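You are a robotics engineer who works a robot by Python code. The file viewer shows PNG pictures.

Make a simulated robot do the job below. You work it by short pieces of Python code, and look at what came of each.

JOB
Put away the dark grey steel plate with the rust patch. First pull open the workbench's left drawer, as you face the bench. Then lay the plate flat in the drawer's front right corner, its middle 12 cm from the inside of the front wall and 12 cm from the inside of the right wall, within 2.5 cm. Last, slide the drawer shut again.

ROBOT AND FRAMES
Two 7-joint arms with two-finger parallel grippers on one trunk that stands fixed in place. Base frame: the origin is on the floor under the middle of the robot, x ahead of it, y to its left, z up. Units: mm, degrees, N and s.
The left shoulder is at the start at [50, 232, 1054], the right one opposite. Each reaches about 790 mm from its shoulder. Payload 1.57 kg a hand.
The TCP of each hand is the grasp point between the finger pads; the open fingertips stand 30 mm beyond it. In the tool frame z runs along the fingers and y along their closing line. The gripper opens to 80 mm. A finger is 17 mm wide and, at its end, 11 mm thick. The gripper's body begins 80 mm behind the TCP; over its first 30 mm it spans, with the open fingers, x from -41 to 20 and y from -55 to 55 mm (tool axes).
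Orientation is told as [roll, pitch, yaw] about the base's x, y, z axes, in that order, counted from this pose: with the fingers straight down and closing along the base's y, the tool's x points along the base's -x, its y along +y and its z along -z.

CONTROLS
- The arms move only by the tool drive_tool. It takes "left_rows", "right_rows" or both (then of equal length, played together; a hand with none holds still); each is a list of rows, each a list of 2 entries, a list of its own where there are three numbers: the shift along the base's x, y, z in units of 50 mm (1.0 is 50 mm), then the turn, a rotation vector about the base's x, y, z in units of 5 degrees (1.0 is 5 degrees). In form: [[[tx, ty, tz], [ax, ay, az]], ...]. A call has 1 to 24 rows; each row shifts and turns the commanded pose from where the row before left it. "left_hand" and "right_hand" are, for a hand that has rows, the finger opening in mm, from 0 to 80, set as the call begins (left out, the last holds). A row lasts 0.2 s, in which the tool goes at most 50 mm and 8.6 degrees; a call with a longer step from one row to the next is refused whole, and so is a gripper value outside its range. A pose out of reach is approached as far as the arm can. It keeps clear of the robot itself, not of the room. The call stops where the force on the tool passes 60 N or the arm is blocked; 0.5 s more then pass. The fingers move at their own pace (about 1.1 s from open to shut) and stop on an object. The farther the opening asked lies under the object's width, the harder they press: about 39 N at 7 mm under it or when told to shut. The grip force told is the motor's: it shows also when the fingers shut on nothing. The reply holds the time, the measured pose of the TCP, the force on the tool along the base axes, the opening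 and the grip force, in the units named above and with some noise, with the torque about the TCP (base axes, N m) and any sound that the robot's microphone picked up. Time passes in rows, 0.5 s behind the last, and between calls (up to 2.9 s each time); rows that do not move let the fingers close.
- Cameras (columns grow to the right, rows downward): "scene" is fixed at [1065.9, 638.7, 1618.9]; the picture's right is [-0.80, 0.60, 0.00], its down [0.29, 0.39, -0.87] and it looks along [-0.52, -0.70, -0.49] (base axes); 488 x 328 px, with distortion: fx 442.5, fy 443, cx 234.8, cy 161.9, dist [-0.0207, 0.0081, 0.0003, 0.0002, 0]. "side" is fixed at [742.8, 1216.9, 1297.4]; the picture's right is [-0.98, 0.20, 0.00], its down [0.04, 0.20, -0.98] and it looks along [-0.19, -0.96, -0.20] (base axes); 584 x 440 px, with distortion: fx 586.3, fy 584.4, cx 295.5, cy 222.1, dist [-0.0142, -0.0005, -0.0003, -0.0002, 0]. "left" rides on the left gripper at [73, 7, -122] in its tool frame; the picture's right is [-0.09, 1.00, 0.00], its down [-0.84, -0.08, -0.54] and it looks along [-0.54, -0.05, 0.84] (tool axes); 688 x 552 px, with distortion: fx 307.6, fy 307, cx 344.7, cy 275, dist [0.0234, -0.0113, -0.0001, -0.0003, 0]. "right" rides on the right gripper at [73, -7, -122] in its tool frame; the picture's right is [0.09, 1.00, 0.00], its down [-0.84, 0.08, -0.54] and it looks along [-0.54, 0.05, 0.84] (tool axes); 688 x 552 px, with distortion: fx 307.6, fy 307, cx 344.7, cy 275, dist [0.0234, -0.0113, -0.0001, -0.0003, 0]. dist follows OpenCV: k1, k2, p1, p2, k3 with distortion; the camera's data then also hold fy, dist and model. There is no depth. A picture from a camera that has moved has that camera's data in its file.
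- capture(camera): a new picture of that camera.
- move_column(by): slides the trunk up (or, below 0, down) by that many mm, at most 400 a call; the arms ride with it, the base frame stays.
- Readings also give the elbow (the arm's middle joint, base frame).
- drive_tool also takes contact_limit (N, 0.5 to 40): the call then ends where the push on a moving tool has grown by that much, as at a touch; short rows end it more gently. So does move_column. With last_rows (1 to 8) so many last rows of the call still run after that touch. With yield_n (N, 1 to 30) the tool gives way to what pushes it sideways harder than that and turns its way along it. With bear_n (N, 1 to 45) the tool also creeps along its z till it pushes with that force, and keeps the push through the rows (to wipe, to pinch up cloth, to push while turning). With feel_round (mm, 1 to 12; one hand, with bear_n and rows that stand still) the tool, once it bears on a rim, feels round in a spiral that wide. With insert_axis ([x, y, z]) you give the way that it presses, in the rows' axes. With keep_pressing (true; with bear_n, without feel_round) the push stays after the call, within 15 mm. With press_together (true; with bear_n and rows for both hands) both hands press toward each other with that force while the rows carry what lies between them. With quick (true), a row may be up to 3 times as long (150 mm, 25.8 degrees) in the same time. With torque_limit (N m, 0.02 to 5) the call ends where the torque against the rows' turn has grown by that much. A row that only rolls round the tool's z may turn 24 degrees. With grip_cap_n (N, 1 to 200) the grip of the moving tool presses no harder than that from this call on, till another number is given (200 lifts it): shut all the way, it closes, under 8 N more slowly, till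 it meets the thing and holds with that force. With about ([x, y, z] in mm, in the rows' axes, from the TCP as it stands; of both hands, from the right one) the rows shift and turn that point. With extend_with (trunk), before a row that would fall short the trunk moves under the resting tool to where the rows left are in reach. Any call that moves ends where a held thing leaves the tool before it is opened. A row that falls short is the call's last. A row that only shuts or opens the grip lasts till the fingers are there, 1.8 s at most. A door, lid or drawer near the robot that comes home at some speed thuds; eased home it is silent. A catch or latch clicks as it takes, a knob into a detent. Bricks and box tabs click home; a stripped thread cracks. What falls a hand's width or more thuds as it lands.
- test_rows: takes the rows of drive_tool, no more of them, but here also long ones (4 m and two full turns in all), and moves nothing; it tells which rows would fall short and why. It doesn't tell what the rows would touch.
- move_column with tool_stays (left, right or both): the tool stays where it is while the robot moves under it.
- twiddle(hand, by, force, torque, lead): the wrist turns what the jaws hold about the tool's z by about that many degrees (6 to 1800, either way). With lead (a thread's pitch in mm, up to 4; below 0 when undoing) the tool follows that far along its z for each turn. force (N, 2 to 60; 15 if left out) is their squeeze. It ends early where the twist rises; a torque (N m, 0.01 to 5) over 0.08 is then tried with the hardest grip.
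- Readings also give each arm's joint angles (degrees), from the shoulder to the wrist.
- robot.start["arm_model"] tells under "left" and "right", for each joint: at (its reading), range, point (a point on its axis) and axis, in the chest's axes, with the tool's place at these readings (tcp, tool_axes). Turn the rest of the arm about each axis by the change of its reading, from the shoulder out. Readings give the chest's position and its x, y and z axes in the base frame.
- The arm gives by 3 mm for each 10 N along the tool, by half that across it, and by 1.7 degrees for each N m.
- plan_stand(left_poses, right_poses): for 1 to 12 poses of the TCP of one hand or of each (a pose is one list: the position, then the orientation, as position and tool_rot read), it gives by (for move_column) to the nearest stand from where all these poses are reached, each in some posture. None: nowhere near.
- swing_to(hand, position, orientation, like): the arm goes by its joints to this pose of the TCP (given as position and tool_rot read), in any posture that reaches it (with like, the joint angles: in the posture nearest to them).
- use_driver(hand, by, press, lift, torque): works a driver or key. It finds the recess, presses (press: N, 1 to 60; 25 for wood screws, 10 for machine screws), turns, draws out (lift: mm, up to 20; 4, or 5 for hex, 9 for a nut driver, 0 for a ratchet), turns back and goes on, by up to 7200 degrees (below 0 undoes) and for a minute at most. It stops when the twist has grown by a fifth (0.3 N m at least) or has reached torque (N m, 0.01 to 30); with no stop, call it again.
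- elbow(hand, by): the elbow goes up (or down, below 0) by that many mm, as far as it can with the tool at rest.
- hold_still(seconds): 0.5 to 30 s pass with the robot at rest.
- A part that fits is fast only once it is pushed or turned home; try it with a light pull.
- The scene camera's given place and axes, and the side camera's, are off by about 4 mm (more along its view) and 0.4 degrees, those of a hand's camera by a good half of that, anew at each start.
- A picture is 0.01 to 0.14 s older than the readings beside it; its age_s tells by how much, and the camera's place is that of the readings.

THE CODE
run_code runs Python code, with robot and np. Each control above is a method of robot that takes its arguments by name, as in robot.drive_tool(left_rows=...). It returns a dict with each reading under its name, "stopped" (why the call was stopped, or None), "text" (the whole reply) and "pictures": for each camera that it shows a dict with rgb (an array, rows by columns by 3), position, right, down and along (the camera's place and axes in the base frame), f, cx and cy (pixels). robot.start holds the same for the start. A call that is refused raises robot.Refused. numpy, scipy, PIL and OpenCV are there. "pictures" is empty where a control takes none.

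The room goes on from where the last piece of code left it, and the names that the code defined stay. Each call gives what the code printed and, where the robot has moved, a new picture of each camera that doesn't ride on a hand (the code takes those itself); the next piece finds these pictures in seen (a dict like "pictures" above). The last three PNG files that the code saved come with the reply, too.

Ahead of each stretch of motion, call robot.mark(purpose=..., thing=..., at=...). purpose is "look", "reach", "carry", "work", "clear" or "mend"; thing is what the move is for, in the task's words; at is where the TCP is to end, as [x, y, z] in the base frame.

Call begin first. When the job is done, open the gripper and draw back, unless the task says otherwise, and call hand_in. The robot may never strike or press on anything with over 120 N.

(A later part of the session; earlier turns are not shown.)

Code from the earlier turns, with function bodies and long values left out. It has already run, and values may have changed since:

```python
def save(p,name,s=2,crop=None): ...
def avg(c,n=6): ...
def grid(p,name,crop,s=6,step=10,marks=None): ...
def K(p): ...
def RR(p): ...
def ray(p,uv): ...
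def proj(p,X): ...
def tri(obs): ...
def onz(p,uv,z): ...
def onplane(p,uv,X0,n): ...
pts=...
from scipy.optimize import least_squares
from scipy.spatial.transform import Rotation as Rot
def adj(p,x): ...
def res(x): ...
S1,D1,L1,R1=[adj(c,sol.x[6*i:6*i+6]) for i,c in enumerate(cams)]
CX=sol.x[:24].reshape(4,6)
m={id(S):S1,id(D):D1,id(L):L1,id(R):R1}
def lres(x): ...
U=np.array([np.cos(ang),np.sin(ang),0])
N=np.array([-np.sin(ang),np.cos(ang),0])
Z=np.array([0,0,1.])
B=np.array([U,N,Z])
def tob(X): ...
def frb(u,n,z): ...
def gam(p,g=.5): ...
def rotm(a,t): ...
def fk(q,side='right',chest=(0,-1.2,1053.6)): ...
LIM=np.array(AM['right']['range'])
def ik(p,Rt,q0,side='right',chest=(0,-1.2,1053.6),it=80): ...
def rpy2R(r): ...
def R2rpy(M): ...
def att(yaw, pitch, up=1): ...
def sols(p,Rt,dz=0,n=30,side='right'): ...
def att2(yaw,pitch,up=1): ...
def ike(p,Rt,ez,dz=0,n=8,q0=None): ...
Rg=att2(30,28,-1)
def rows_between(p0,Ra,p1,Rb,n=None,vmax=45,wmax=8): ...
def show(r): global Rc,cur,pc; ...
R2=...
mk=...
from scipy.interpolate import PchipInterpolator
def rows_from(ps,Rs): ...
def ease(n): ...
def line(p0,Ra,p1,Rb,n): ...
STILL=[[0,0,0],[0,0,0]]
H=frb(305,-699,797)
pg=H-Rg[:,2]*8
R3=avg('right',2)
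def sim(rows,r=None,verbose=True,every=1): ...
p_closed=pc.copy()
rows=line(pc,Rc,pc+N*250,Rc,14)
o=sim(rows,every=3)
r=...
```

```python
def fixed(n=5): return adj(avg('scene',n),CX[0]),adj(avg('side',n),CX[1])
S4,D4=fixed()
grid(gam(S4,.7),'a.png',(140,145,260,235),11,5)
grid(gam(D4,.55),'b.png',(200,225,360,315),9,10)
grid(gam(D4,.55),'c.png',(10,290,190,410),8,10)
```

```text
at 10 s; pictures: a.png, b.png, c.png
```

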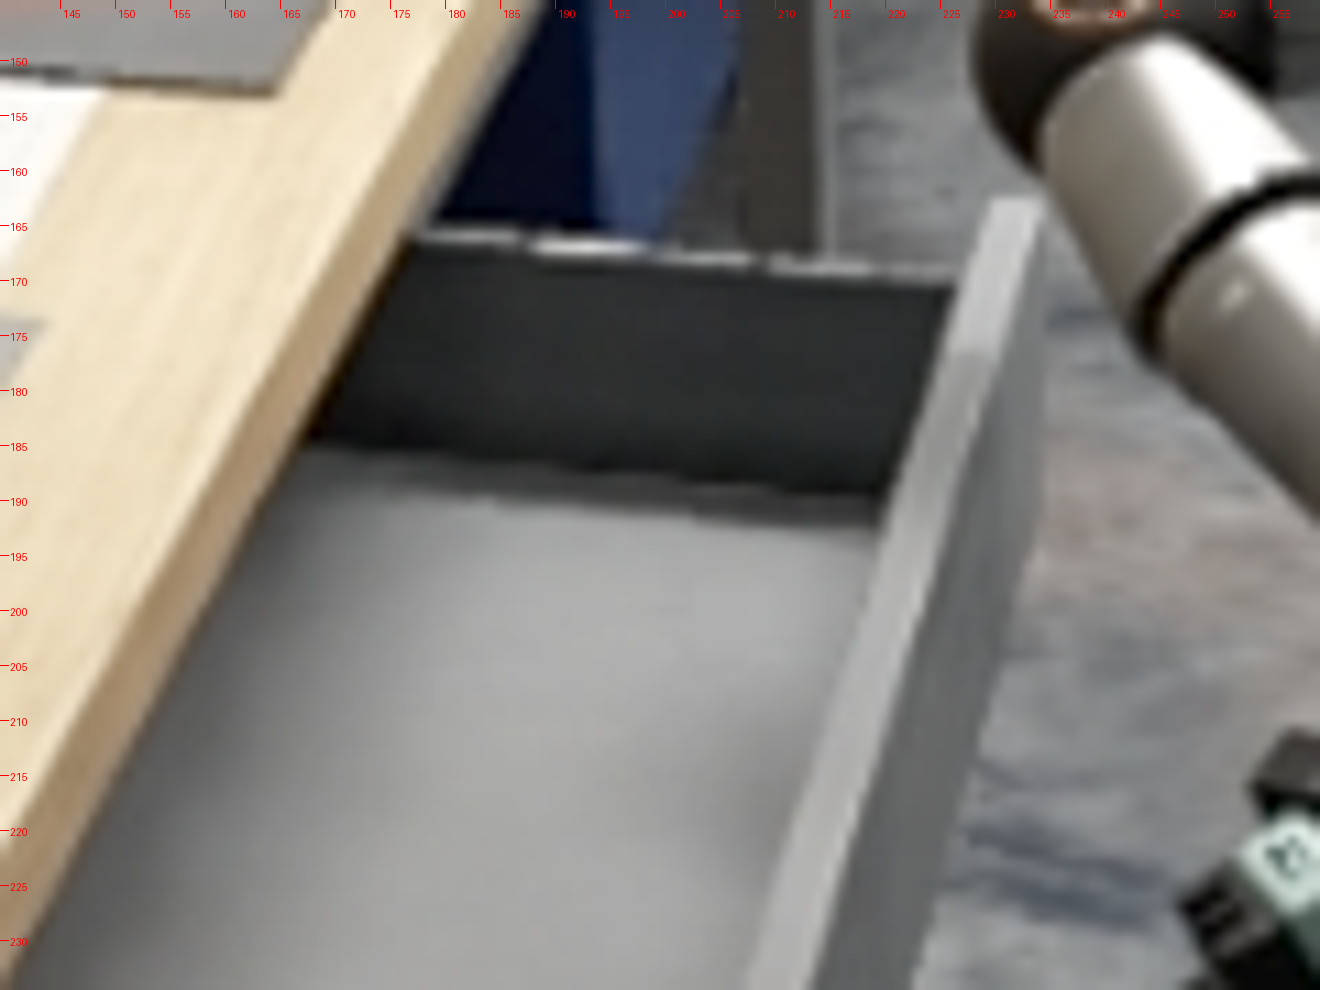

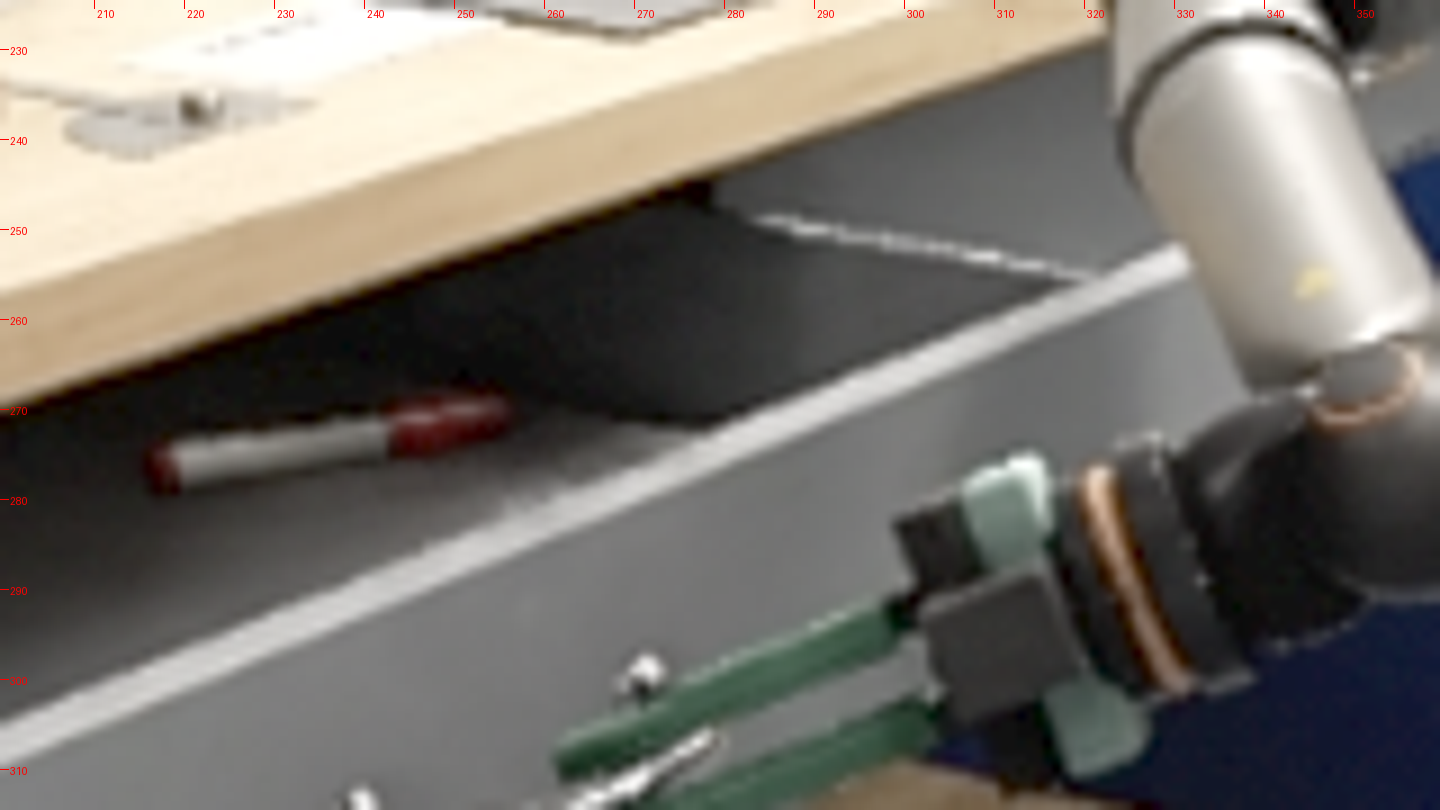

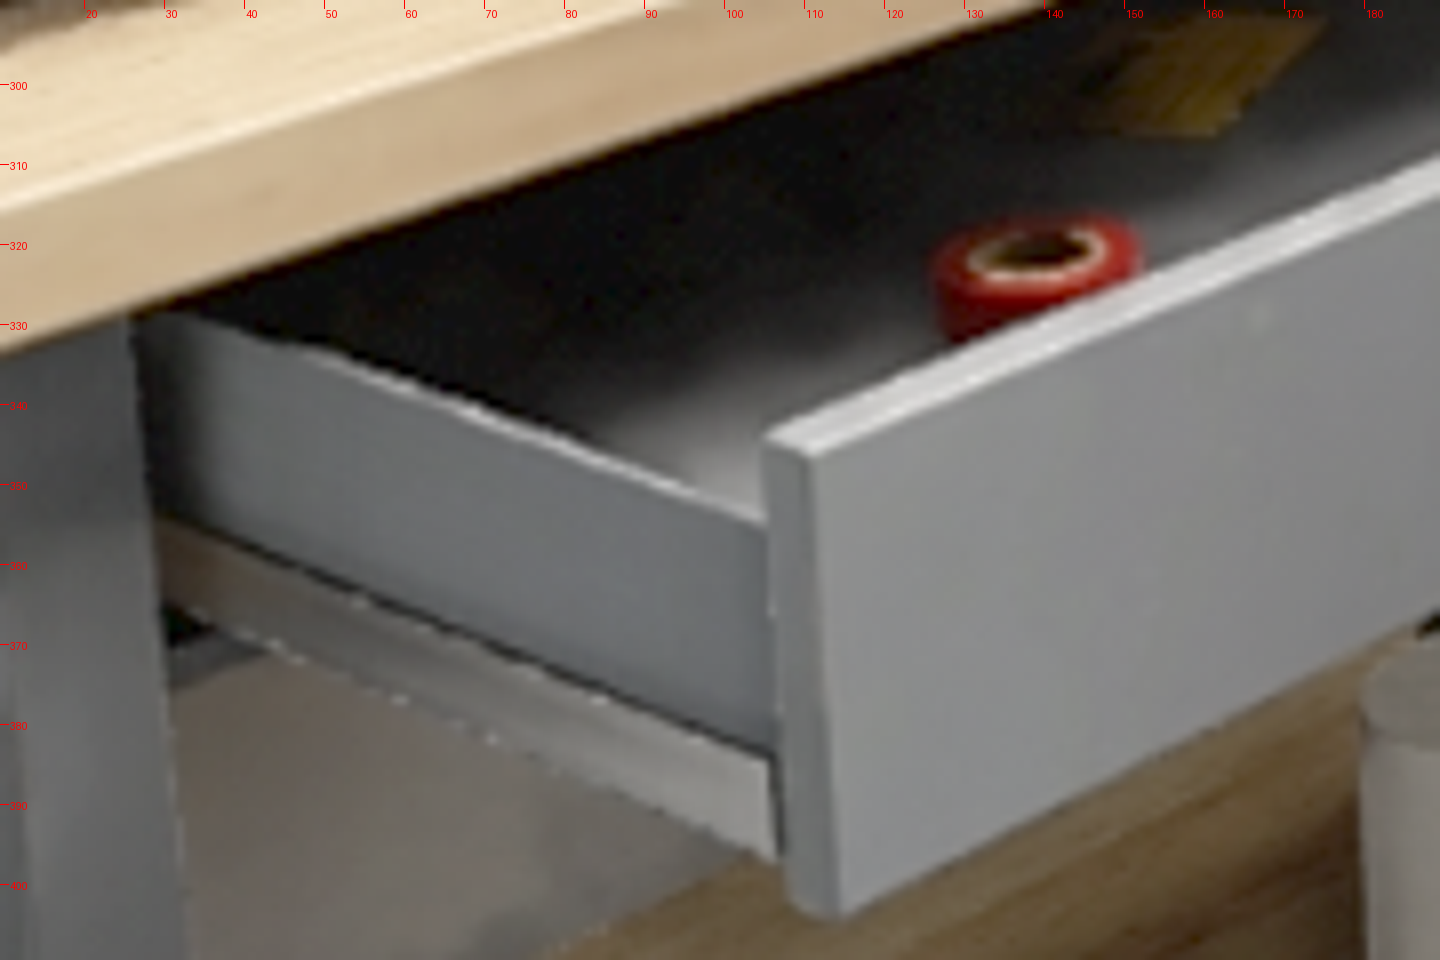

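```python
X,e=tri([(S4,(226.2,170.2)),(D4,(320.5,255.6))]);print('inner corner top of side wall',tob(X),e)
for n0 in(-488,-492,-496):
    print(n0,'left top',tob(onplane(D4,(111,346.3),N*n0,N)),'left bot',tob(onplane(D4,(114.3,404),N*n0,N)),'right top',tob(onplane(S4,(234.3,162.8),N*n0,N)))
for z0 in (850,855,860):
    print(z0,[tob(onz(S4,uv,z0)) for uv in [(229.6,162.6),(234.3,162.8),(207.3,234),(212.8,234)]],[tob(onz(D4,uv,z0)) for uv in [(104.8,343.8),(111,346.3),(200,304.8),(200,309),(330,251.7),(330,255)]])
for u0 in(-95,-100,-105,-110):
    print(u0,'top',[tob(onplane(S4,uv,U*u0,U)) for uv in [(178,166.3),(226.2,170.2)]],tob(onplane(D4,(300,252.2),U*u0,U)),'floor',[tob(onplane(S4,uv,U*u0,U)) for uv in [(168,184.7),(220,189.5)]],tob(onplane(D4,(277,272),U*u0,U)))
print('marker',tob(onz(D4,(217,276),765)),tob(onz(D4,(256,270),765)),'tape',tob(onz(D4,(139,321),775)))
print('left wall',[tob(onplane(D4,uv,U*728,U)) for uv in [(105,355.5),(106.5,397),(40,331.5)]])
o=sim(line(pc,Rc,pc+N*100,Rc,5))
```

```text
inner corner top of side wall [ -43.  -515.7  860.6] [array([-1.6,  2.5]), array([ 2.3, -2.5])]
-488 left top [ 742.8 -488.   859.2] left bot [ 744.1 -488.   744.6] right top [ -76.5 -488.   882.3]
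-492 left top [ 739.7 -492.   857. ] left bot [ 741.1 -492.   742. ] right top [-103.2 -492.   867. ]
-496 left top [ 736.6 -496.   854.9] left bot [ 738.  -496.   739.3] right top [-129.8 -496.   851.7]
850 [array([-131.6, -513. ,  850. ]), array([-132.8, -496.5,  850. ]), array([ 269.7, -510. ,  850. ]), array([ 267.4, -495.1,  850. ])] [array([ 728.5, -524.3,  850. ]), array([ 729.4, -505.4,  850. ]), array([ 468.1, -525.7,  850. ]), array([ 488.1, -507. ,  850. ]), array([-104.3, -527.3,  850. ]), array([ -70.7, -507.4,  850. ])]
855 [array([-122.9, -511.6,  855. ]), array([-124.1, -495.1,  855. ]), array([ 275.8, -508.7,  855. ]), array([ 273.5, -493.8,  855. ])] [array([ 735.8, -514.5,  855. ]), array([ 736.7, -495.9,  855. ]), array([ 478.3, -515.9,  855. ]), array([ 498.1, -497.5,  855. ]), array([ -87.7, -517.6,  855. ]), array([ -54.5, -497.9,  855. ])]
860 [array([-114.2, -510.2,  860. ]), array([-115.4, -493.8,  860. ]), array([ 281.9, -507.3,  860. ]), array([ 279.6, -492.5,  860. ])] [array([ 743.1, -504.8,  860. ]), array([ 744. , -486.4,  860. ]), array([ 488.5, -506.2,  860. ]), array([ 508.1, -488. ,  860. ]), array([ -71. , -507.8,  860. ]), array([ -38.2, -488.4,  860. ])]
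-95 top [array([ -95. , -690.9,  839.7]), array([ -95. , -519. ,  839.7])] [ -95.  -630.   835.3] floor [array([ -95. , -733.1,  759.1]), array([ -95. , -541.9,  757.9])] [ -95.  -718.6  756. ]
-100 top [array([-100. , -692.4,  836.7]), array([-100. , -519.9,  836.7])] [-100.  -633.3  833.7] floor [array([-100. , -734.7,  755.8]), array([-100. , -542.8,  754.6])] [-100.  -722.2  754.2]
-105 top [array([-105. , -694. ,  833.7]), array([-105. , -520.8,  833.7])] [-105.  -636.6  832.1] floor [array([-105. , -736.4,  752.5]), array([-105. , -543.8,  751.3])] [-105.  -725.8  752.3]
-110 top [array([-110. , -695.5,  830.7]), array([-110. , -521.6,  830.7])] [-110.  -639.9  830.6] floor [array([-110. , -738.1,  749.2]), array([-110. , -544.7,  748. ])] [-110.  -729.4  750.5]
marker [  70.1 -828.7  765. ] [ -50.6 -769.6  765. ] tape [ 483.4 -713.6  775. ]
left wall [array([ 728. , -526.7,  825.6]), array([ 728. , -531. ,  738.5]), array([ 728. , -734.8,  825.5])]
0 True [  72.   23. -104.  109.    3.  -96.   32.] el [  -8. -455.  963.] wr [ 196. -269.  887.] tcp [ 300. -431.  803.]
1 True [  71.   20. -104.  110.    3. -100.   33.] el [   5. -446.  957.] wr [ 196. -246.  887.] tcp [ 300. -408.  803.]
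2 True [  70.   16. -104.  110.    3. -105.   33.] el [  19. -435.  950.] wr [ 196. -220.  887.] tcp [ 300. -381.  803.]
3 True [  69.   13. -104.  110.    3. -108.   34.] el [  32. -424.  944.] wr [ 196. -197.  887.] tcp [ 300. -358.  803.]
4 True [  68.   11. -104.  110.    3. -110.   34.] el [  39. -416.  940.] wr [ 196. -183.  887.] tcp [ 300. -345.  803.]
at 10 s; pictures: none, as the robot has not moved
```

```python
def attp(pyaw,off,pitch,up=-1): return rotm(Z,np.radians(pyaw))@att2(off,pitch,up)
def best(p,Rt,dz,starts,ezmin=940):
    ch=(0,-1.2,1053.6+dz);out=[]
    mid=LIM.mean(1);half=(LIM[:,1]-LIM[:,0])/2
    def f(q):
        x,Rm,ps,ax=fk(q,'right',ch);mg=half-np.abs(q-mid)
        return np.r_[(p-x),300*Rot.from_matrix(Rt@Rm.T).as_rotvec(),0.05*min(0,ps[3][2]-ezmin),0.1*np.maximum(0,25-mg)]
    for s in starts:
        r=least_squares(f,np.clip(s,LIM[:,0]+.1,LIM[:,1]-.1),bounds=(LIM[:,0],LIM[:,1]),max_nfev=50)
        if np.linalg.norm(r.fun[:6])<2: out.append((round(np.min(half-np.abs(r.x-mid))),r.x.round(),tob(fk(r.x,'right',ch)[2][3]).round()))
    return sorted(out,key=lambda a:-a[0])
for op in (310,350):
  nc=-631+op-249.4
  for pyaw in (-90,-80):
    for pitch in (35,45):
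      for dz in (0,100):
        Rt=attp(pyaw,0,pitch);f=attp(pyaw,0,0)[:,2]
        far=frb(12,nc,752)+f*80;pa=far-Rt[:,2]*150
        pb=frb(12,nc,756)-f*100-Rt[:,2]*30+Z*10
        st=[[60,10,-80,70,10,-100,-50]]
        print(op,pyaw,pitch,dz,best(pa,Rt,dz,st)[:1],best(pb,Rt,dz,st)[:1])
```

```text
310 -90 35 0 [(0, array([  62.,  -23.,   53.,   60., -111., -109.,    5.]), array([ 121., -306.,  935.]))] []
310 -90 35 100 [] []
310 -90 45 0 [(6, array([ 108.,   34., -132.,   74.,  103., -109.,   75.]), array([ -61., -481., 1118.]))] []
310 -90 45 100 [(2, array([  52.,  -21.,   49.,   66.,  -93., -104.,    7.]), array([  99., -299.,  992.]))] []
310 -80 35 0 [] []
310 -80 35 100 [(4, array([  44.,  -19.,   33.,   60.,  -89., -107.,    8.]), array([  78., -287.,  961.]))] []
310 -80 45 0 [(8, array([ 110.,   35., -132.,   82.,   98., -107.,   72.]), array([ -69., -481., 1126.]))] []
310 -80 45 100 [(4, array([  42.,  -19.,   32.,   75.,  -82., -107.,   -2.]), array([  74., -282.,  954.]))] [(8, array([  51.,  -15.,   31.,   37.,  -72., -105.,   28.]), array([  87., -317.,  989.]))]
350 -90 35 0 [] [(0, array([  72.,  -23.,   81.,   32., -124., -110.,   33.]), array([ 129., -319.,  971.]))]
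350 -90 35 100 [] []
350 -90 45 0 [] []
350 -90 45 100 [] [(6, array([  58.,  -17.,   51.,   31.,  -86., -105.,   37.]), array([ 100., -324., 1012.]))]
350 -80 35 0 [] []
350 -80 35 100 [(1, array([  36.,  -22.,   26.,   70.,  -87., -111.,    6.]), array([  69., -253.,  941.]))] [(3, array([  53.,  -20.,   40.,   28.,  -88., -108.,   35.]), array([ 100., -302.,  995.]))]
350 -80 45 0 [] []
350 -80 45 100 [(0, array([  35.,  -23.,   27.,   84.,  -82., -111.,   -4.]), array([  68., -248.,  939.]))] [(3, array([  43.,  -20.,   22.,   51.,  -69., -111.,   25.]), array([  81., -278.,  960.]))]
at 10 s; pictures: none, as the robot has not moved
```

```python
nc=-560
st=[[100,100,-130,110,60,-40,-30]]
okk=True
for name,p,Rt in [('drag',frb(-122,-745,935),att(0,45,-1)),('pinch',frb(-122,-650,905),att(0,6,-1)),('turn',frb(-60,-560,940),att(45,20,-1)),('tilt',frb(70,nc,845),att(90,38,-1)),('low',frb(20,nc,790),att(90,38,-1)),('slide',frb(-30,nc,785),att(90,55,-1))]:
    b=best(p,Rt,0,st,1000);print(name,b[:1]);okk&=len(b)>0
if okk:
    tgt=pc+N*70-U*1.5+Z*1.5
    robot.mark(purpose='work',thing="workbench's left drawer",at=tgt.tolist())
    r=robot.drive_tool(right_rows=line(pc,Rc,tgt,Rc,8),contact_limit=18);show(r)
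    print('opening',tob(pc-p_closed))
```

```text
drag [(42, array([ 107.,   94., -100.,  102.,   53.,  -70.,  -32.]), array([-336., -411., 1050.]))]
pinch [(12, array([  88.,  104., -120.,  132.,  -21.,  -76.,   22.]), array([-372., -368., 1045.]))]
turn [(4, array([ 68., 130., -90., 140., -10., -11.,   9.]), array([-411., -260., 1117.]))]
tilt [(25, array([ 107.,   93., -122.,  109.,  124.,  -34., -143.]), array([-332., -415., 1044.]))]
low [(8, array([ 101.,   97., -126.,  105.,  137.,  -32., -164.]), array([-348., -397., 1038.]))]
slide [(25, array([ 106.,  102., -122.,  108.,  108.,  -49., -139.]), array([-361., -382., 1032.]))]
time_s: 13.6
right_position: [476.2, -55.5, 803.8]
right_tool_rot: [-65.5, -12.6, 71.6]
right_force: [1.0, -2.6, 2.4]
right_moment: [-0.47, 0.18, -0.03]
right_gripper_width: 11.0
right_grip_force: 39.1
right_joint angles: [69.7, 15.2, -104.4, 110.4, 3.2, -105.9, 33.4]
right_elbow: [320.7, -292.6, 949.3]
right joints allow a turn about the tool's z of: [180.0, -250.0]
trunk travel left (down, up): [-223.0, 220.0]
chest position: [0.1, -0.4, 1053.2]
stopped None | bench pos [ 299.8 -374.1  803.8] force [-1.1 -2.6  2.4] elbow [  22.5 -433.5  949.3] dir [0.493, -0.77, -0.405]
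opening [ -0.5 319.2   1.3]
at 14 s; pictures: scene, side
```

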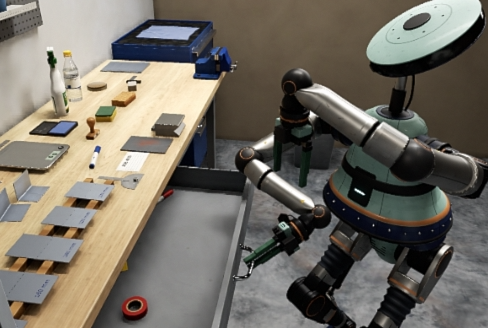

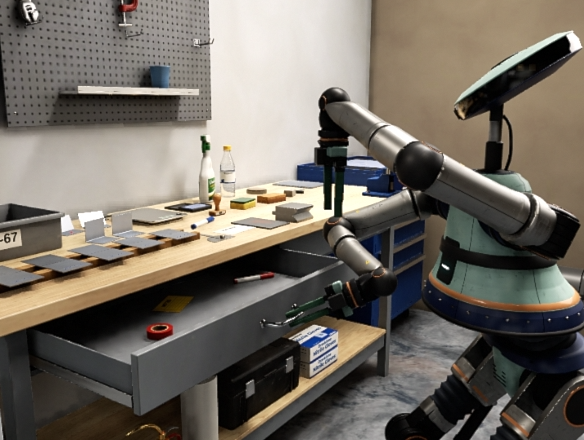

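```python
from scipy.interpolate import CubicSpline
p_open=pc.copy();R_open=Rc.copy();q_open=np.array(cur['right_joint angles'])
def spline(way,n):
    Ra=way[0][1];P=np.array([tob(w[0]) for w in way]);V=np.array([Rot.from_matrix(w[1]@Ra.T).as_rotvec() for w in way])
    d=[max(np.linalg.norm(P[i+1]-P[i]),5.5*np.degrees(Rot.from_matrix(way[i+1][1]@way[i][1].T).magnitude())) for i in range(len(way)-1)]
    s=np.r_[0,np.cumsum(d)];t=ease(n)*s[-1]
    ps=[frb(*x) for x in PchipInterpolator(s,P)(t)];Rs=[Rot.from_rotvec(v).as_matrix()@Ra for v in PchipInterpolator(s,V)(t)]
    rows=rows_from(ps,Rs)
    print('max step',round(max(np.linalg.norm(r[0]) for r in rows)*50,1),round(max(np.linalg.norm(r[1]) for r in rows)*5,1))
    return rows,ps,Rs
BOX={'top':([-1200,-1400,861],[900,-685,903]),'front':([-124,-442,741],[742,-422,857]),'side':([-116,-740,741],[-106,-440,832]),'floor':([-116,-900,741],[735,-440,750]),'vblock':([-310,-815,900],[-195,-710,952]),'sheets':([140,-930,900],[900,-790,930])}
def bd(X,b): return np.linalg.norm(np.maximum(0,np.maximum(np.array(b[0])-X,X-np.array(b[1]))),axis=-1)
def handpts(w):
    o=[]
    for z in np.arange(30,-81,-10):
        t=11 if z>5 else 17
        o+=[[x,y,z,0] for x in(-8.5,8.5) for y in(w/2+t,-w/2-t)]
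    o+=[[x,y,z,0] for x in(-41,-10,20) for y in(-55,0,55) for z in(-80,-95,-110)]
    o+=[[0,0,-140,42],[0,0,-175,40],[0,0,-210,40],[73,-7,-122,20]]
    return np.array(o)
def clear(rows,w):
    o=sim(rows,verbose=False);hp=handpts(w);res={k:(1e9,0,'') for k in BOX};qs=[np.array(cur['right_joint angles'])]+[a[1] for a in o]
    for i in range(len(o)):
      for t in (.33,.67,1):
        x,Rm,ps,_=fk(qs[i]+(qs[i+1]-qs[i])*t,'right',cur['chest position'])
        W=(x+hp[:,:3]@Rm.T)@B.T;A=np.array([ps[3]+(ps[5]-ps[3])*t for t in np.linspace(0,1,10)])@B.T
        for k,b in BOX.items():
            res[k]=min(res[k],(round((bd(W,b)-hp[:,3]).min()),i,'hand'),(round(bd(A,b).min()-42),i,'arm'))
    print(res,'ik ok',all(a[0] for a in o),'end q',o[-1][1].round(),'elbow',o[-1][2].round())
Rd=att(0,45,-1);W0=36
TIP=np.array([0,W0/2+9,28.])
ptouch=frb(-120,-786,907)-Rd@TIP
pabove=ptouch+Z*35+N*8
way=[(pc,Rc),(pc-Rc[:,2]*42,Rc),(frb(250,-345,890),att2(28,28,-1)),(frb(150,-470,965),att(20,30,-1)),(frb(-50,-680,1000),att(6,40,-1)),(pabove,Rd)]
rows,ps_,Rs_=spline(way,22);print(tob(ptouch));sim(rows,every=3);clear(rows,W0);print([tob(p).round() for p in ps_[:7]])
print(robot.test_rows(right_rows=rows)['text'])
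```

```text
max step 46.5 4.3
[-120.  -785.3  945.9]
0 True [  69.   14. -104.  113.    3. -109.   34.] el [  28. -427.  946.] wr [ 188. -197.  891.] tcp [ 292. -359.  806.]
3 True [  89.   10. -113.  124.   25. -115.   51.] el [  59. -429. 1041.] wr [ 161. -180.  945.] tcp [ 262. -343.  859.]
6 True [ 105.   20. -110.  136.   42. -113.   49.] el [   9. -453. 1120.] wr [ 126. -212. 1021.] tcp [ 213. -379.  927.]
9 True [ 118.   48. -113.  140.   46. -101.   24.] el [-140. -481. 1143.] wr [  79. -311. 1074.] tcp [ 138. -482.  966.]
12 True [ 126.   76. -116.  136.   48.  -91.   -1.] el [-270. -455. 1100.] wr [  11. -404. 1108.] tcp [  51. -572.  987.]
15 True [ 130.   90. -114.  123.   51.  -85.  -22.] el [-321. -424. 1059.] wr [ -53. -495. 1129.] tcp [ -31. -657.  998.]
18 True [ 130.   91. -114.  105.   54.  -78.  -34.] el [-324. -421. 1056.] wr [ -97. -576. 1134.] tcp [ -89. -730.  991.]
21 True [ 129.   88. -116.   91.   58.  -72.  -40.] el [-315. -429. 1064.] wr [-121. -629. 1128.] tcp [-121. -777.  979.]
{'top': (34, 21, 'hand'), 'front': (13, 0, 'hand'), 'side': (112, 20, 'hand'), 'floor': (59, 0, 'hand'), 'vblock': (66, 21, 'hand'), 'sheets': (191, 14, 'hand')} ik ok True end q [ 129.   88. -116.   91.   58.  -72.  -40.] elbow [-315. -429. 1064.]
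[array([ 300., -374.,  804.]), array([ 292., -359.,  808.]), array([ 283., -344.,  816.]), array([ 273., -342.,  832.]), array([ 263., -343.,  861.]), array([ 250., -345.,  890.]), array([ 233., -355.,  910.])]
every row is in reach
at 14 s; pictures: scene, side
```

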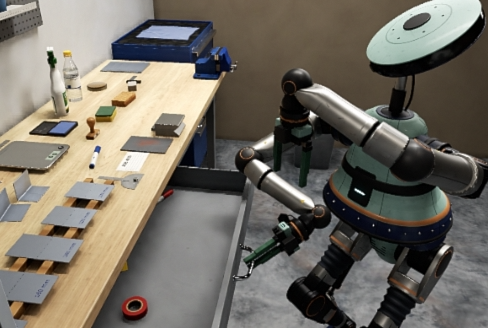

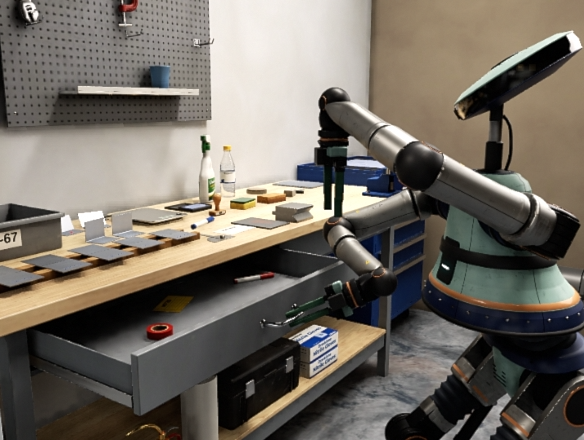

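```python
way=[(pc,Rc),(pc-Rc[:,2]*42,Rc),(frb(240,-347,888),att2(28,28,-1)),(frb(135,-470,958),att(20,30,-1)),(frb(-50,-680,998),att(6,40,-1)),(pabove,Rd)]
rows,ps_,Rs_=spline(way,22);clear(rows,W0)
t=robot.test_rows(right_rows=rows)['text'];print(t)
if 'every row' in t:
    robot.mark(purpose='clear',thing="left drawer's handle",at=pc.tolist())
    r=robot.drive_tool(right_rows=[STILL],right_hand=W0);show(r)
    way[0]=(pc,Rc);rows,ps_,Rs_=spline(way,22)
    robot.mark(purpose='reach',thing='dark grey steel plate with the rust patch',at=ptouch.tolist())
    r=robot.drive_tool(right_rows=rows);show(r)
    R5=avg('right',3);save(R5,'a.png',2)
```

```text
max step 45.6 4.2
{'top': (34, 21, 'hand'), 'front': (13, 0, 'hand'), 'side': (111, 21, 'hand'), 'floor': (59, 0, 'hand'), 'vblock': (66, 21, 'hand'), 'sheets': (193, 14, 'hand')} ik ok True end q [ 133.   88. -120.   91.   58.  -72.  -40.] elbow [-315. -429. 1065.]
every row is in reach
time_s: 15.0
right_position: [476.1, -55.5, 803.8]
right_tool_rot: [-65.6, -12.8, 71.8]
right_force: [-0.3, 0.2, 0.6]
right_mean force: [0.37, 0.0, 0.21]
right_moment: [0.03, -0.02, 0.0]
right_gripper_width: 36.3
right_grip_force: 0.0
right_joint angles: [69.7, 15.3, -104.4, 110.5, 3.0, -105.8, 33.5]
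right_elbow: [320.7, -292.6, 949.3]
right joints allow a turn about the tool's z of: [190.0, -250.0]
trunk travel left (down, up): [-222.0, 220.0]
chest position: [0.1, -0.3, 1053.2]
stopped None | bench pos [ 299.7 -374.1  803.8] force [-0.1  0.4  0.6] elbow [  22.5 -433.5  949.3] dir [0.497, -0.769, -0.403]
max step 45.6 4.2
time_s: 19.9
right_position: [459.3, -635.9, 978.3]
right_tool_rot: [-45.0, -0.2, 44.3]
right_force: [-0.3, 0.1, 0.3]
right_moment: [0.0, -0.01, 0.05]
right_gripper_width: 36.3
right_grip_force: 0.0
right_joint angles: [127.3, 88.3, -114.5, 91.5, 57.7, -72.5, -39.7]
right_elbow: [77.2, -527.2, 1061.9]
right joints allow a turn about the tool's z of: [210.0, -130.0]
trunk travel left (down, up): [-222.0, 220.0]
chest position: [0.2, -0.3, 1053.2]
stopped None | bench pos [-120.1 -775.2  978.3] force [-0.1  0.3  0.3] elbow [-315.6 -429.3 1061.9] dir [-0.002, -0.707, -0.707]
at 20 s; pictures: scene, side, a.png
```

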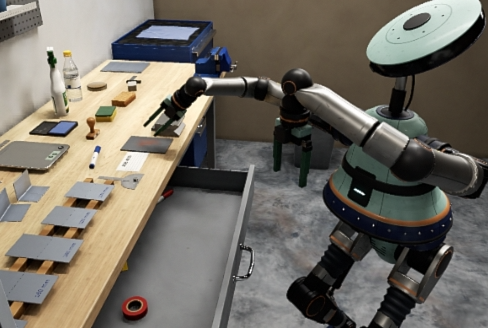

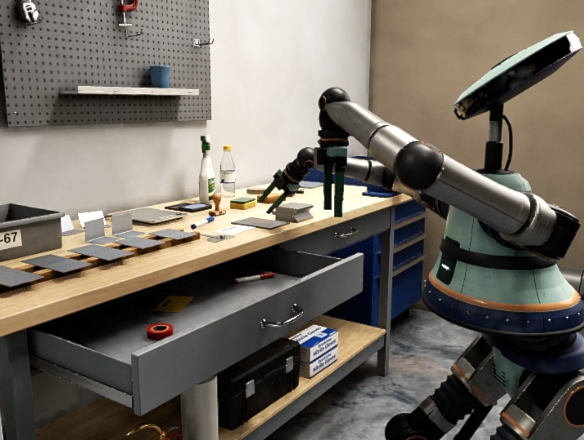

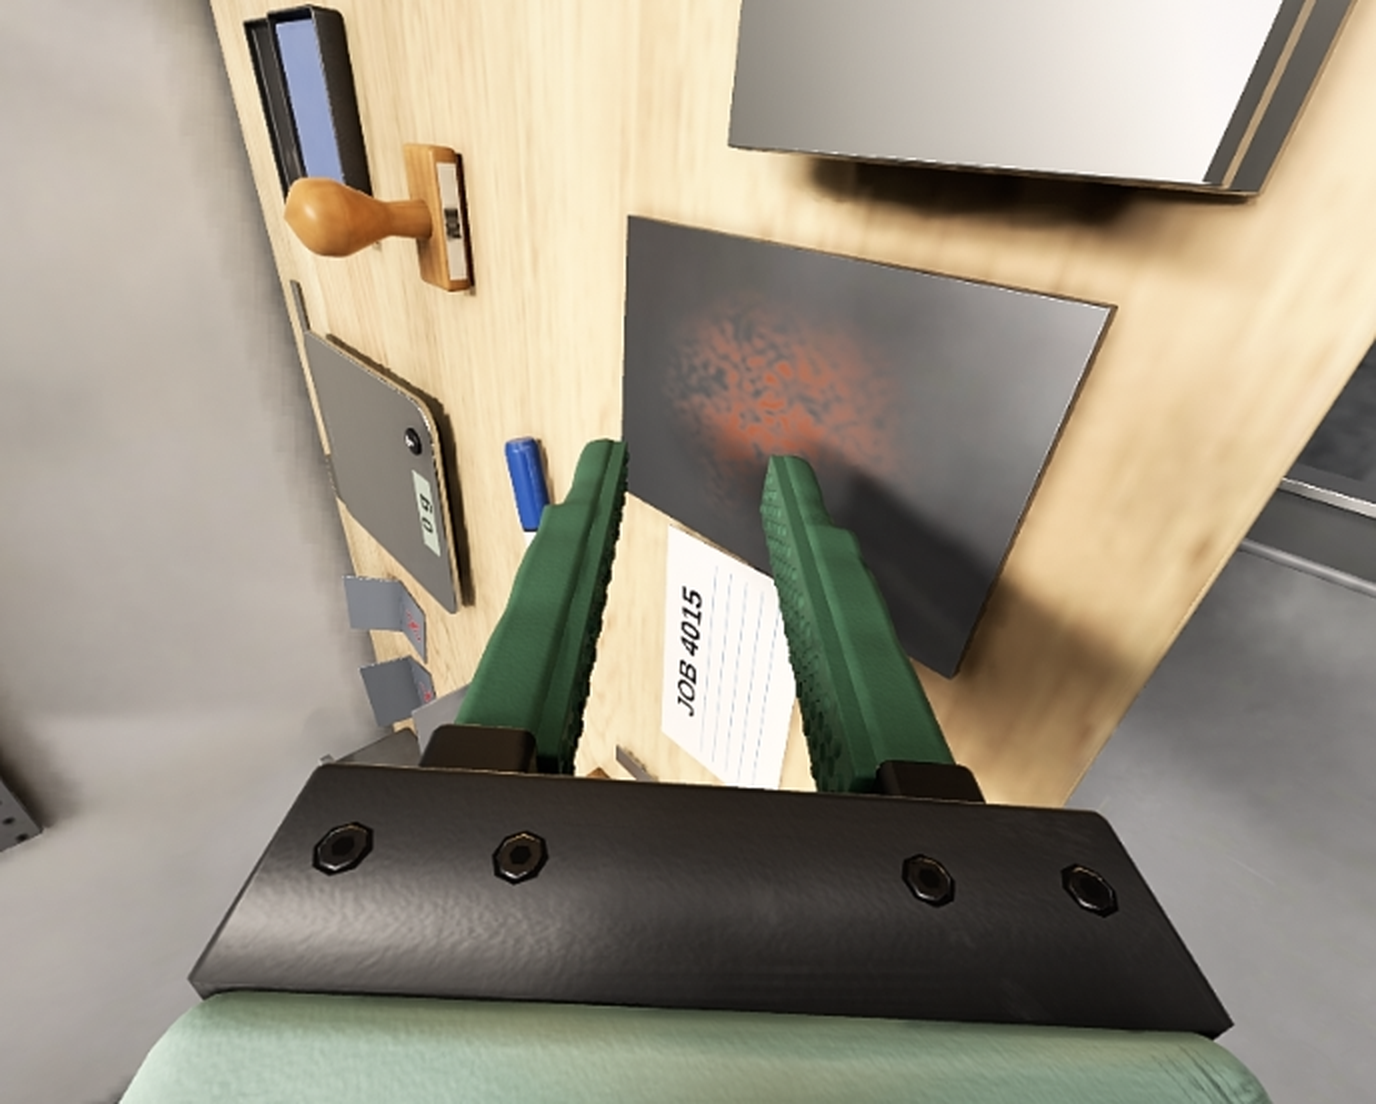

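```python
c5={'BR':(314.3,107.5),'FR':(556,153.8),'FL':(475,338.8)}
for k,uv in c5.items():
    X,e=tri([(R5,uv)]+[(m[id(p)],w) for p,w in pts[k]]);print(k,tob(X),e,tob(onz(R5,uv,905)),tob(onz(R5,uv,907)))
print('left edge',tob(onz(R5,(314,245.5),906)),'card',tob(onz(R5,(334.5,263),902)))
print('bench edge',[tob(onz(R5,uv,899)) for uv in [(687,170),(640,238),(600,301),(534,400)]])
print('side wall top',[tob(onz(R5,uv,831)) for uv in [(640,243.5),(687,257)]],'floor',[tob(onz(R5,uv,750)) for uv in [(620,273),(687,295)]])
S5,D5=fixed()
grid(gam(R5,.7),'a.png',(520,120,688,320),6,10)
grid(gam(S5,.7),'b.png',(145,150,275,240),10,5)
grid(gam(D5,.6),'c.png',(220,230,380,320),9,10)
```

```text
BR [-173.8 -884.9  907.4] [array([-2.4, -2.5]), array([0.4, 0.1]), array([-0.1,  0.1]), array([1.3, 0.3])] [-172.3 -885.   905. ] [-172.5 -882.7  907. ]
FR [-174.4 -726.7  908. ] [array([ 2.7, -3.2]), array([0.2, 0. ]), array([-0.4, -0.2]), array([0.7, 0.3])] [-172.7 -727.8  905. ] [-173.  -727.4  907. ]
FL [ -67.6 -726.7  907.5] [array([ 1.6, -0.6]), array([0.1, 0.2]), array([-0.3, -0.4])] [ -64.6 -727.9  905. ] [ -66.2 -727.5  907. ]
left edge [ -64.8 -879.2  906. ] card [ -56.4 -856.   902. ]
bench edge [array([-175. , -687.3,  899. ]), array([-147.8, -687.8,  899. ]), array([-115.9, -687.1,  899. ]), array([ -42.5, -686.8,  899. ])]
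side wall top [array([-126.6, -683.5,  831. ]), array([-127. , -663.4,  831. ])] floor [array([ -76.8, -679.7,  750. ]), array([ -78.2, -639.1,  750. ])]
at 20 s; pictures: a.png, b.png, c.png
```

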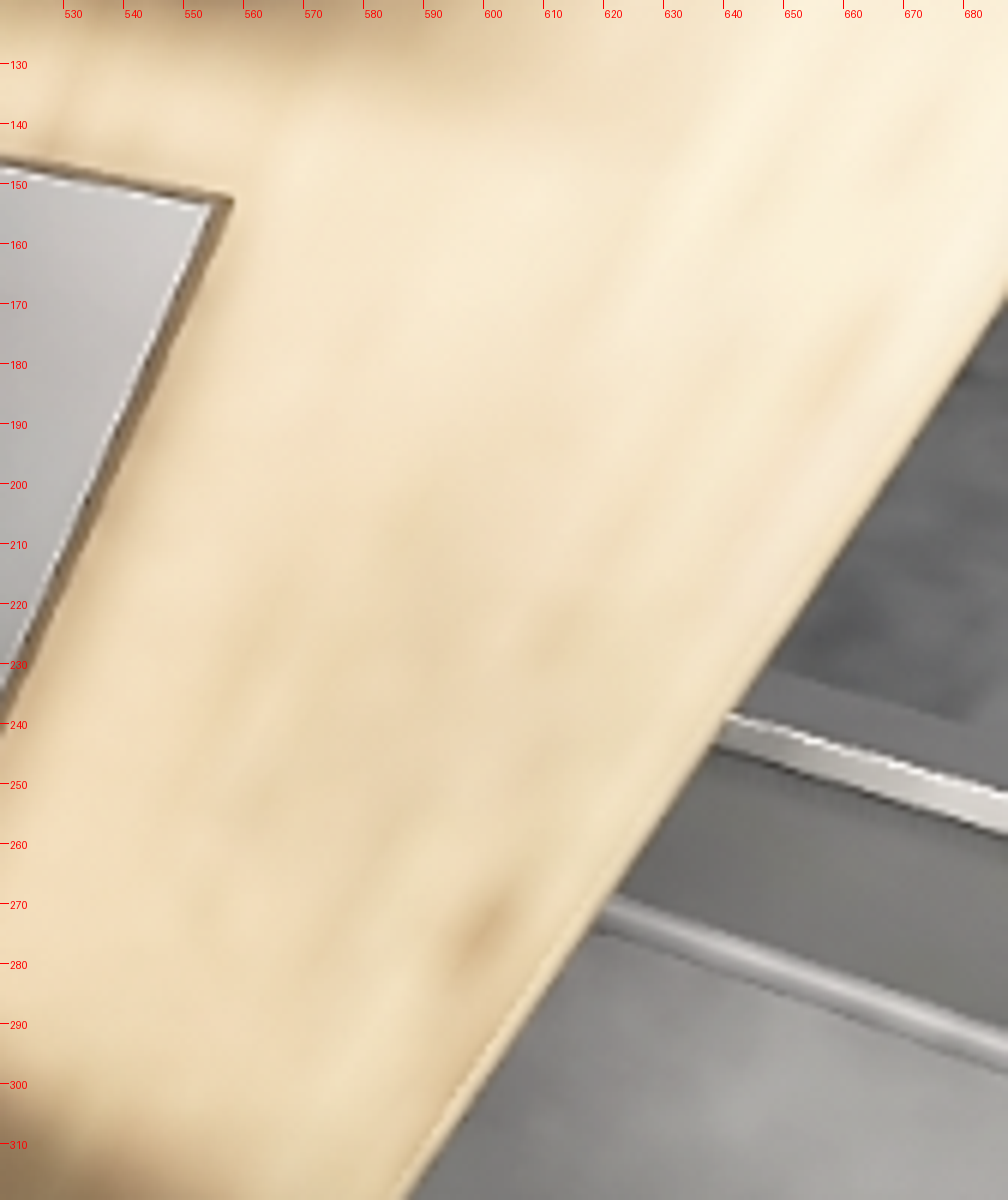

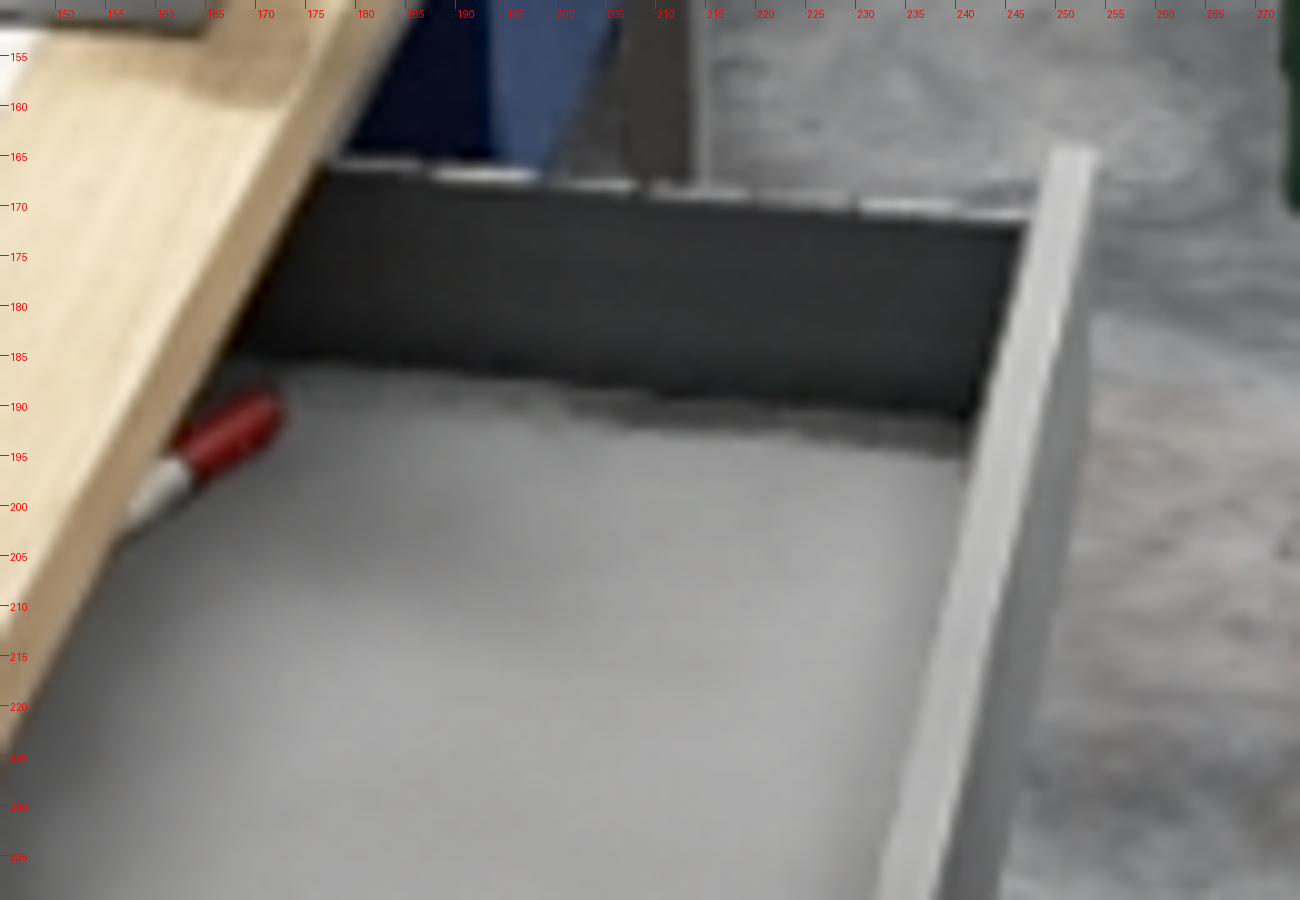

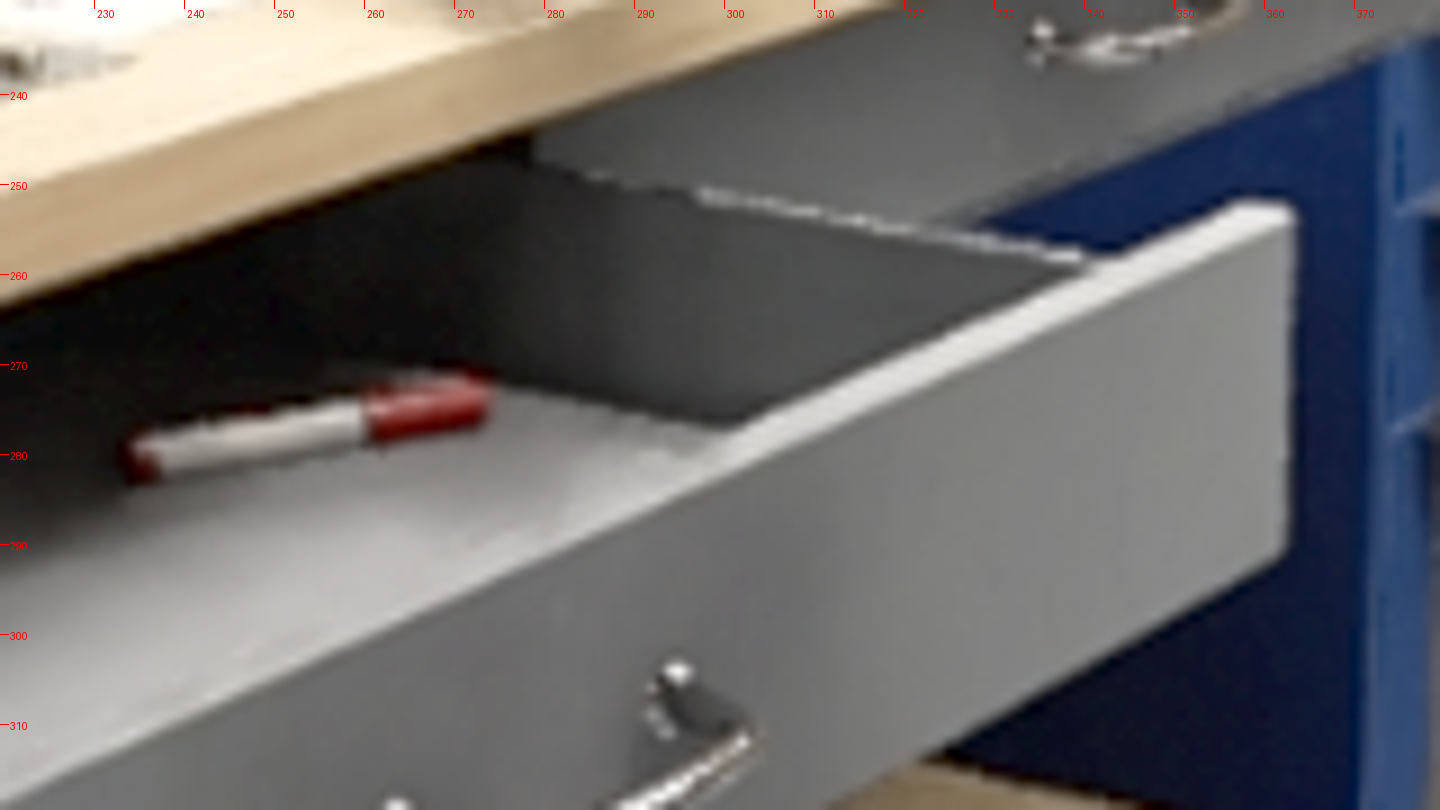

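```python
def brow(du,dn,dz,rv=(0,0,0)): return [(frb(du,dn,dz)/50).tolist(),(frb(*rv)/5).tolist()]
rows=[brow(0,-7,-9),brow(0,-5,-10),brow(0,-1,-7)]+[brow(0,0,-1.5)]*10
robot.mark(purpose='reach',thing='dark grey steel plate with the rust patch',at=frb(-120,-788,945).tolist())
r=robot.drive_tool(right_rows=rows,contact_limit=8);show(r)
R6=avg('right',2);save(R6,'a.png',1.5)
```

```text
time_s: 23.2
right_position: [468.7, -643.5, 948.4]
right_tool_rot: [-45.4, 0.0, 44.3]
right_force: [-2.3, -0.1, 3.1]
right_moment: [0.03, 0.1, -0.02]
right_gripper_width: 36.2
right_grip_force: 0.0
right_joint angles: [122.7, 87.6, -116.2, 89.5, 56.5, -66.3, -37.1]
right_elbow: [80.7, -523.3, 1061.2]
right joints allow a turn about the tool's z of: [210.0, -130.0]
trunk travel left (down, up): [-222.0, 220.0]
chest position: [-0.2, -0.0, 1053.2]
stopped in row 11 (right hand): the force on the tool changed by as much as was asked; the commanded pose now lies on the row's line, as far along as the tool got
stopped stopped in row 11 (right hand): the force on the tool changed by as much as was asked; the commanded pose now lies on the row's line, as far along as the tool got | bench pos [-118.8 -787.2  948.4] force [-1.7  1.5  3.1] elbow [-310.4 -429.  1061.2] dir [-0.004, -0.712, -0.702]
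at 23 s; pictures: scene, side, a.png
```

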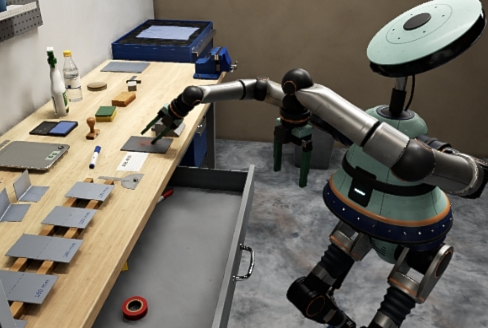

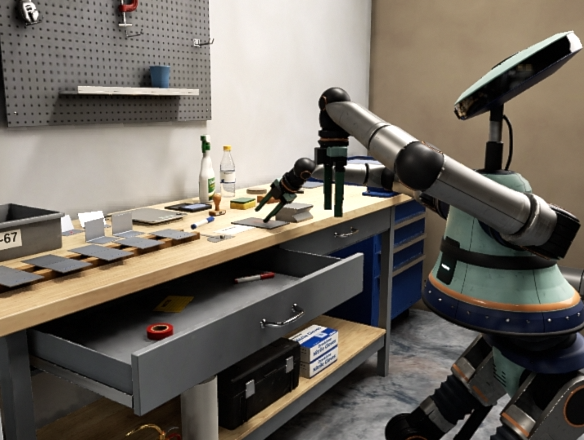

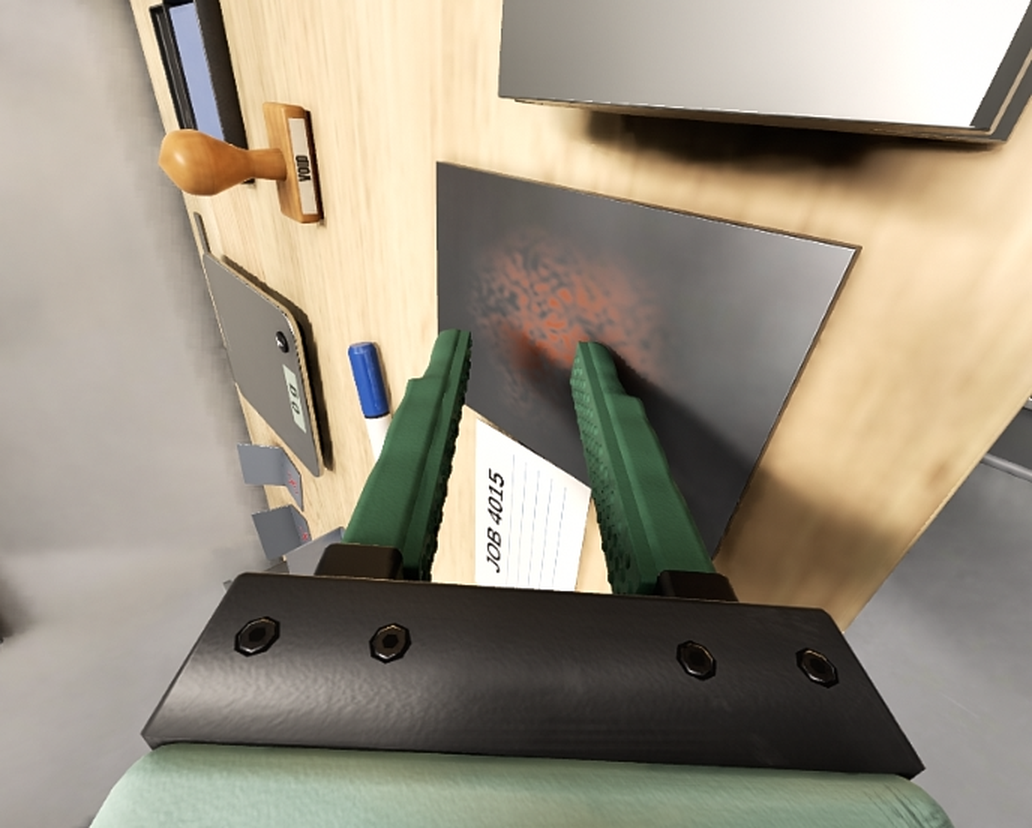

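```python
p_t=pc.copy()
rows=[brow(-.5,0,-2.5),brow(-.5,2,-2),brow(0,5,0),brow(0,8,0),brow(0,9,0),brow(0,9,0),brow(0,7,0)]
robot.mark(purpose='work',thing='dark grey steel plate with the rust patch',at=(pc+N*85).tolist())
r=robot.drive_tool(right_rows=rows);show(r)
R7=avg('right',2);save(R7,'a.png',2)
```

```text
time_s: 25.0
right_position: [441.2, -617.8, 947.6]
right_tool_rot: [-45.8, -0.7, 44.5]
right_force: [2.6, -2.6, 6.7]
right_moment: [-0.18, -0.08, 0.06]
right_gripper_width: 35.6
right_grip_force: 0.1
right_joint angles: [123.0, 93.8, -113.6, 100.6, 53.2, -71.6, -33.9]
right_elbow: [51.6, -527.2, 1048.1]
right joints allow a turn about the tool's z of: [200.0, -140.0]
trunk travel left (down, up): [-222.0, 220.0]
chest position: [-0.1, 0.1, 1053.3]
stopped None | bench pos [-120.3 -749.6  947.6] force [ 0.  -3.7  6.7] elbow [-333.8 -411.3 1048.1] dir [0.007, -0.717, -0.697]
at 25 s; pictures: scene, side, a.png
```

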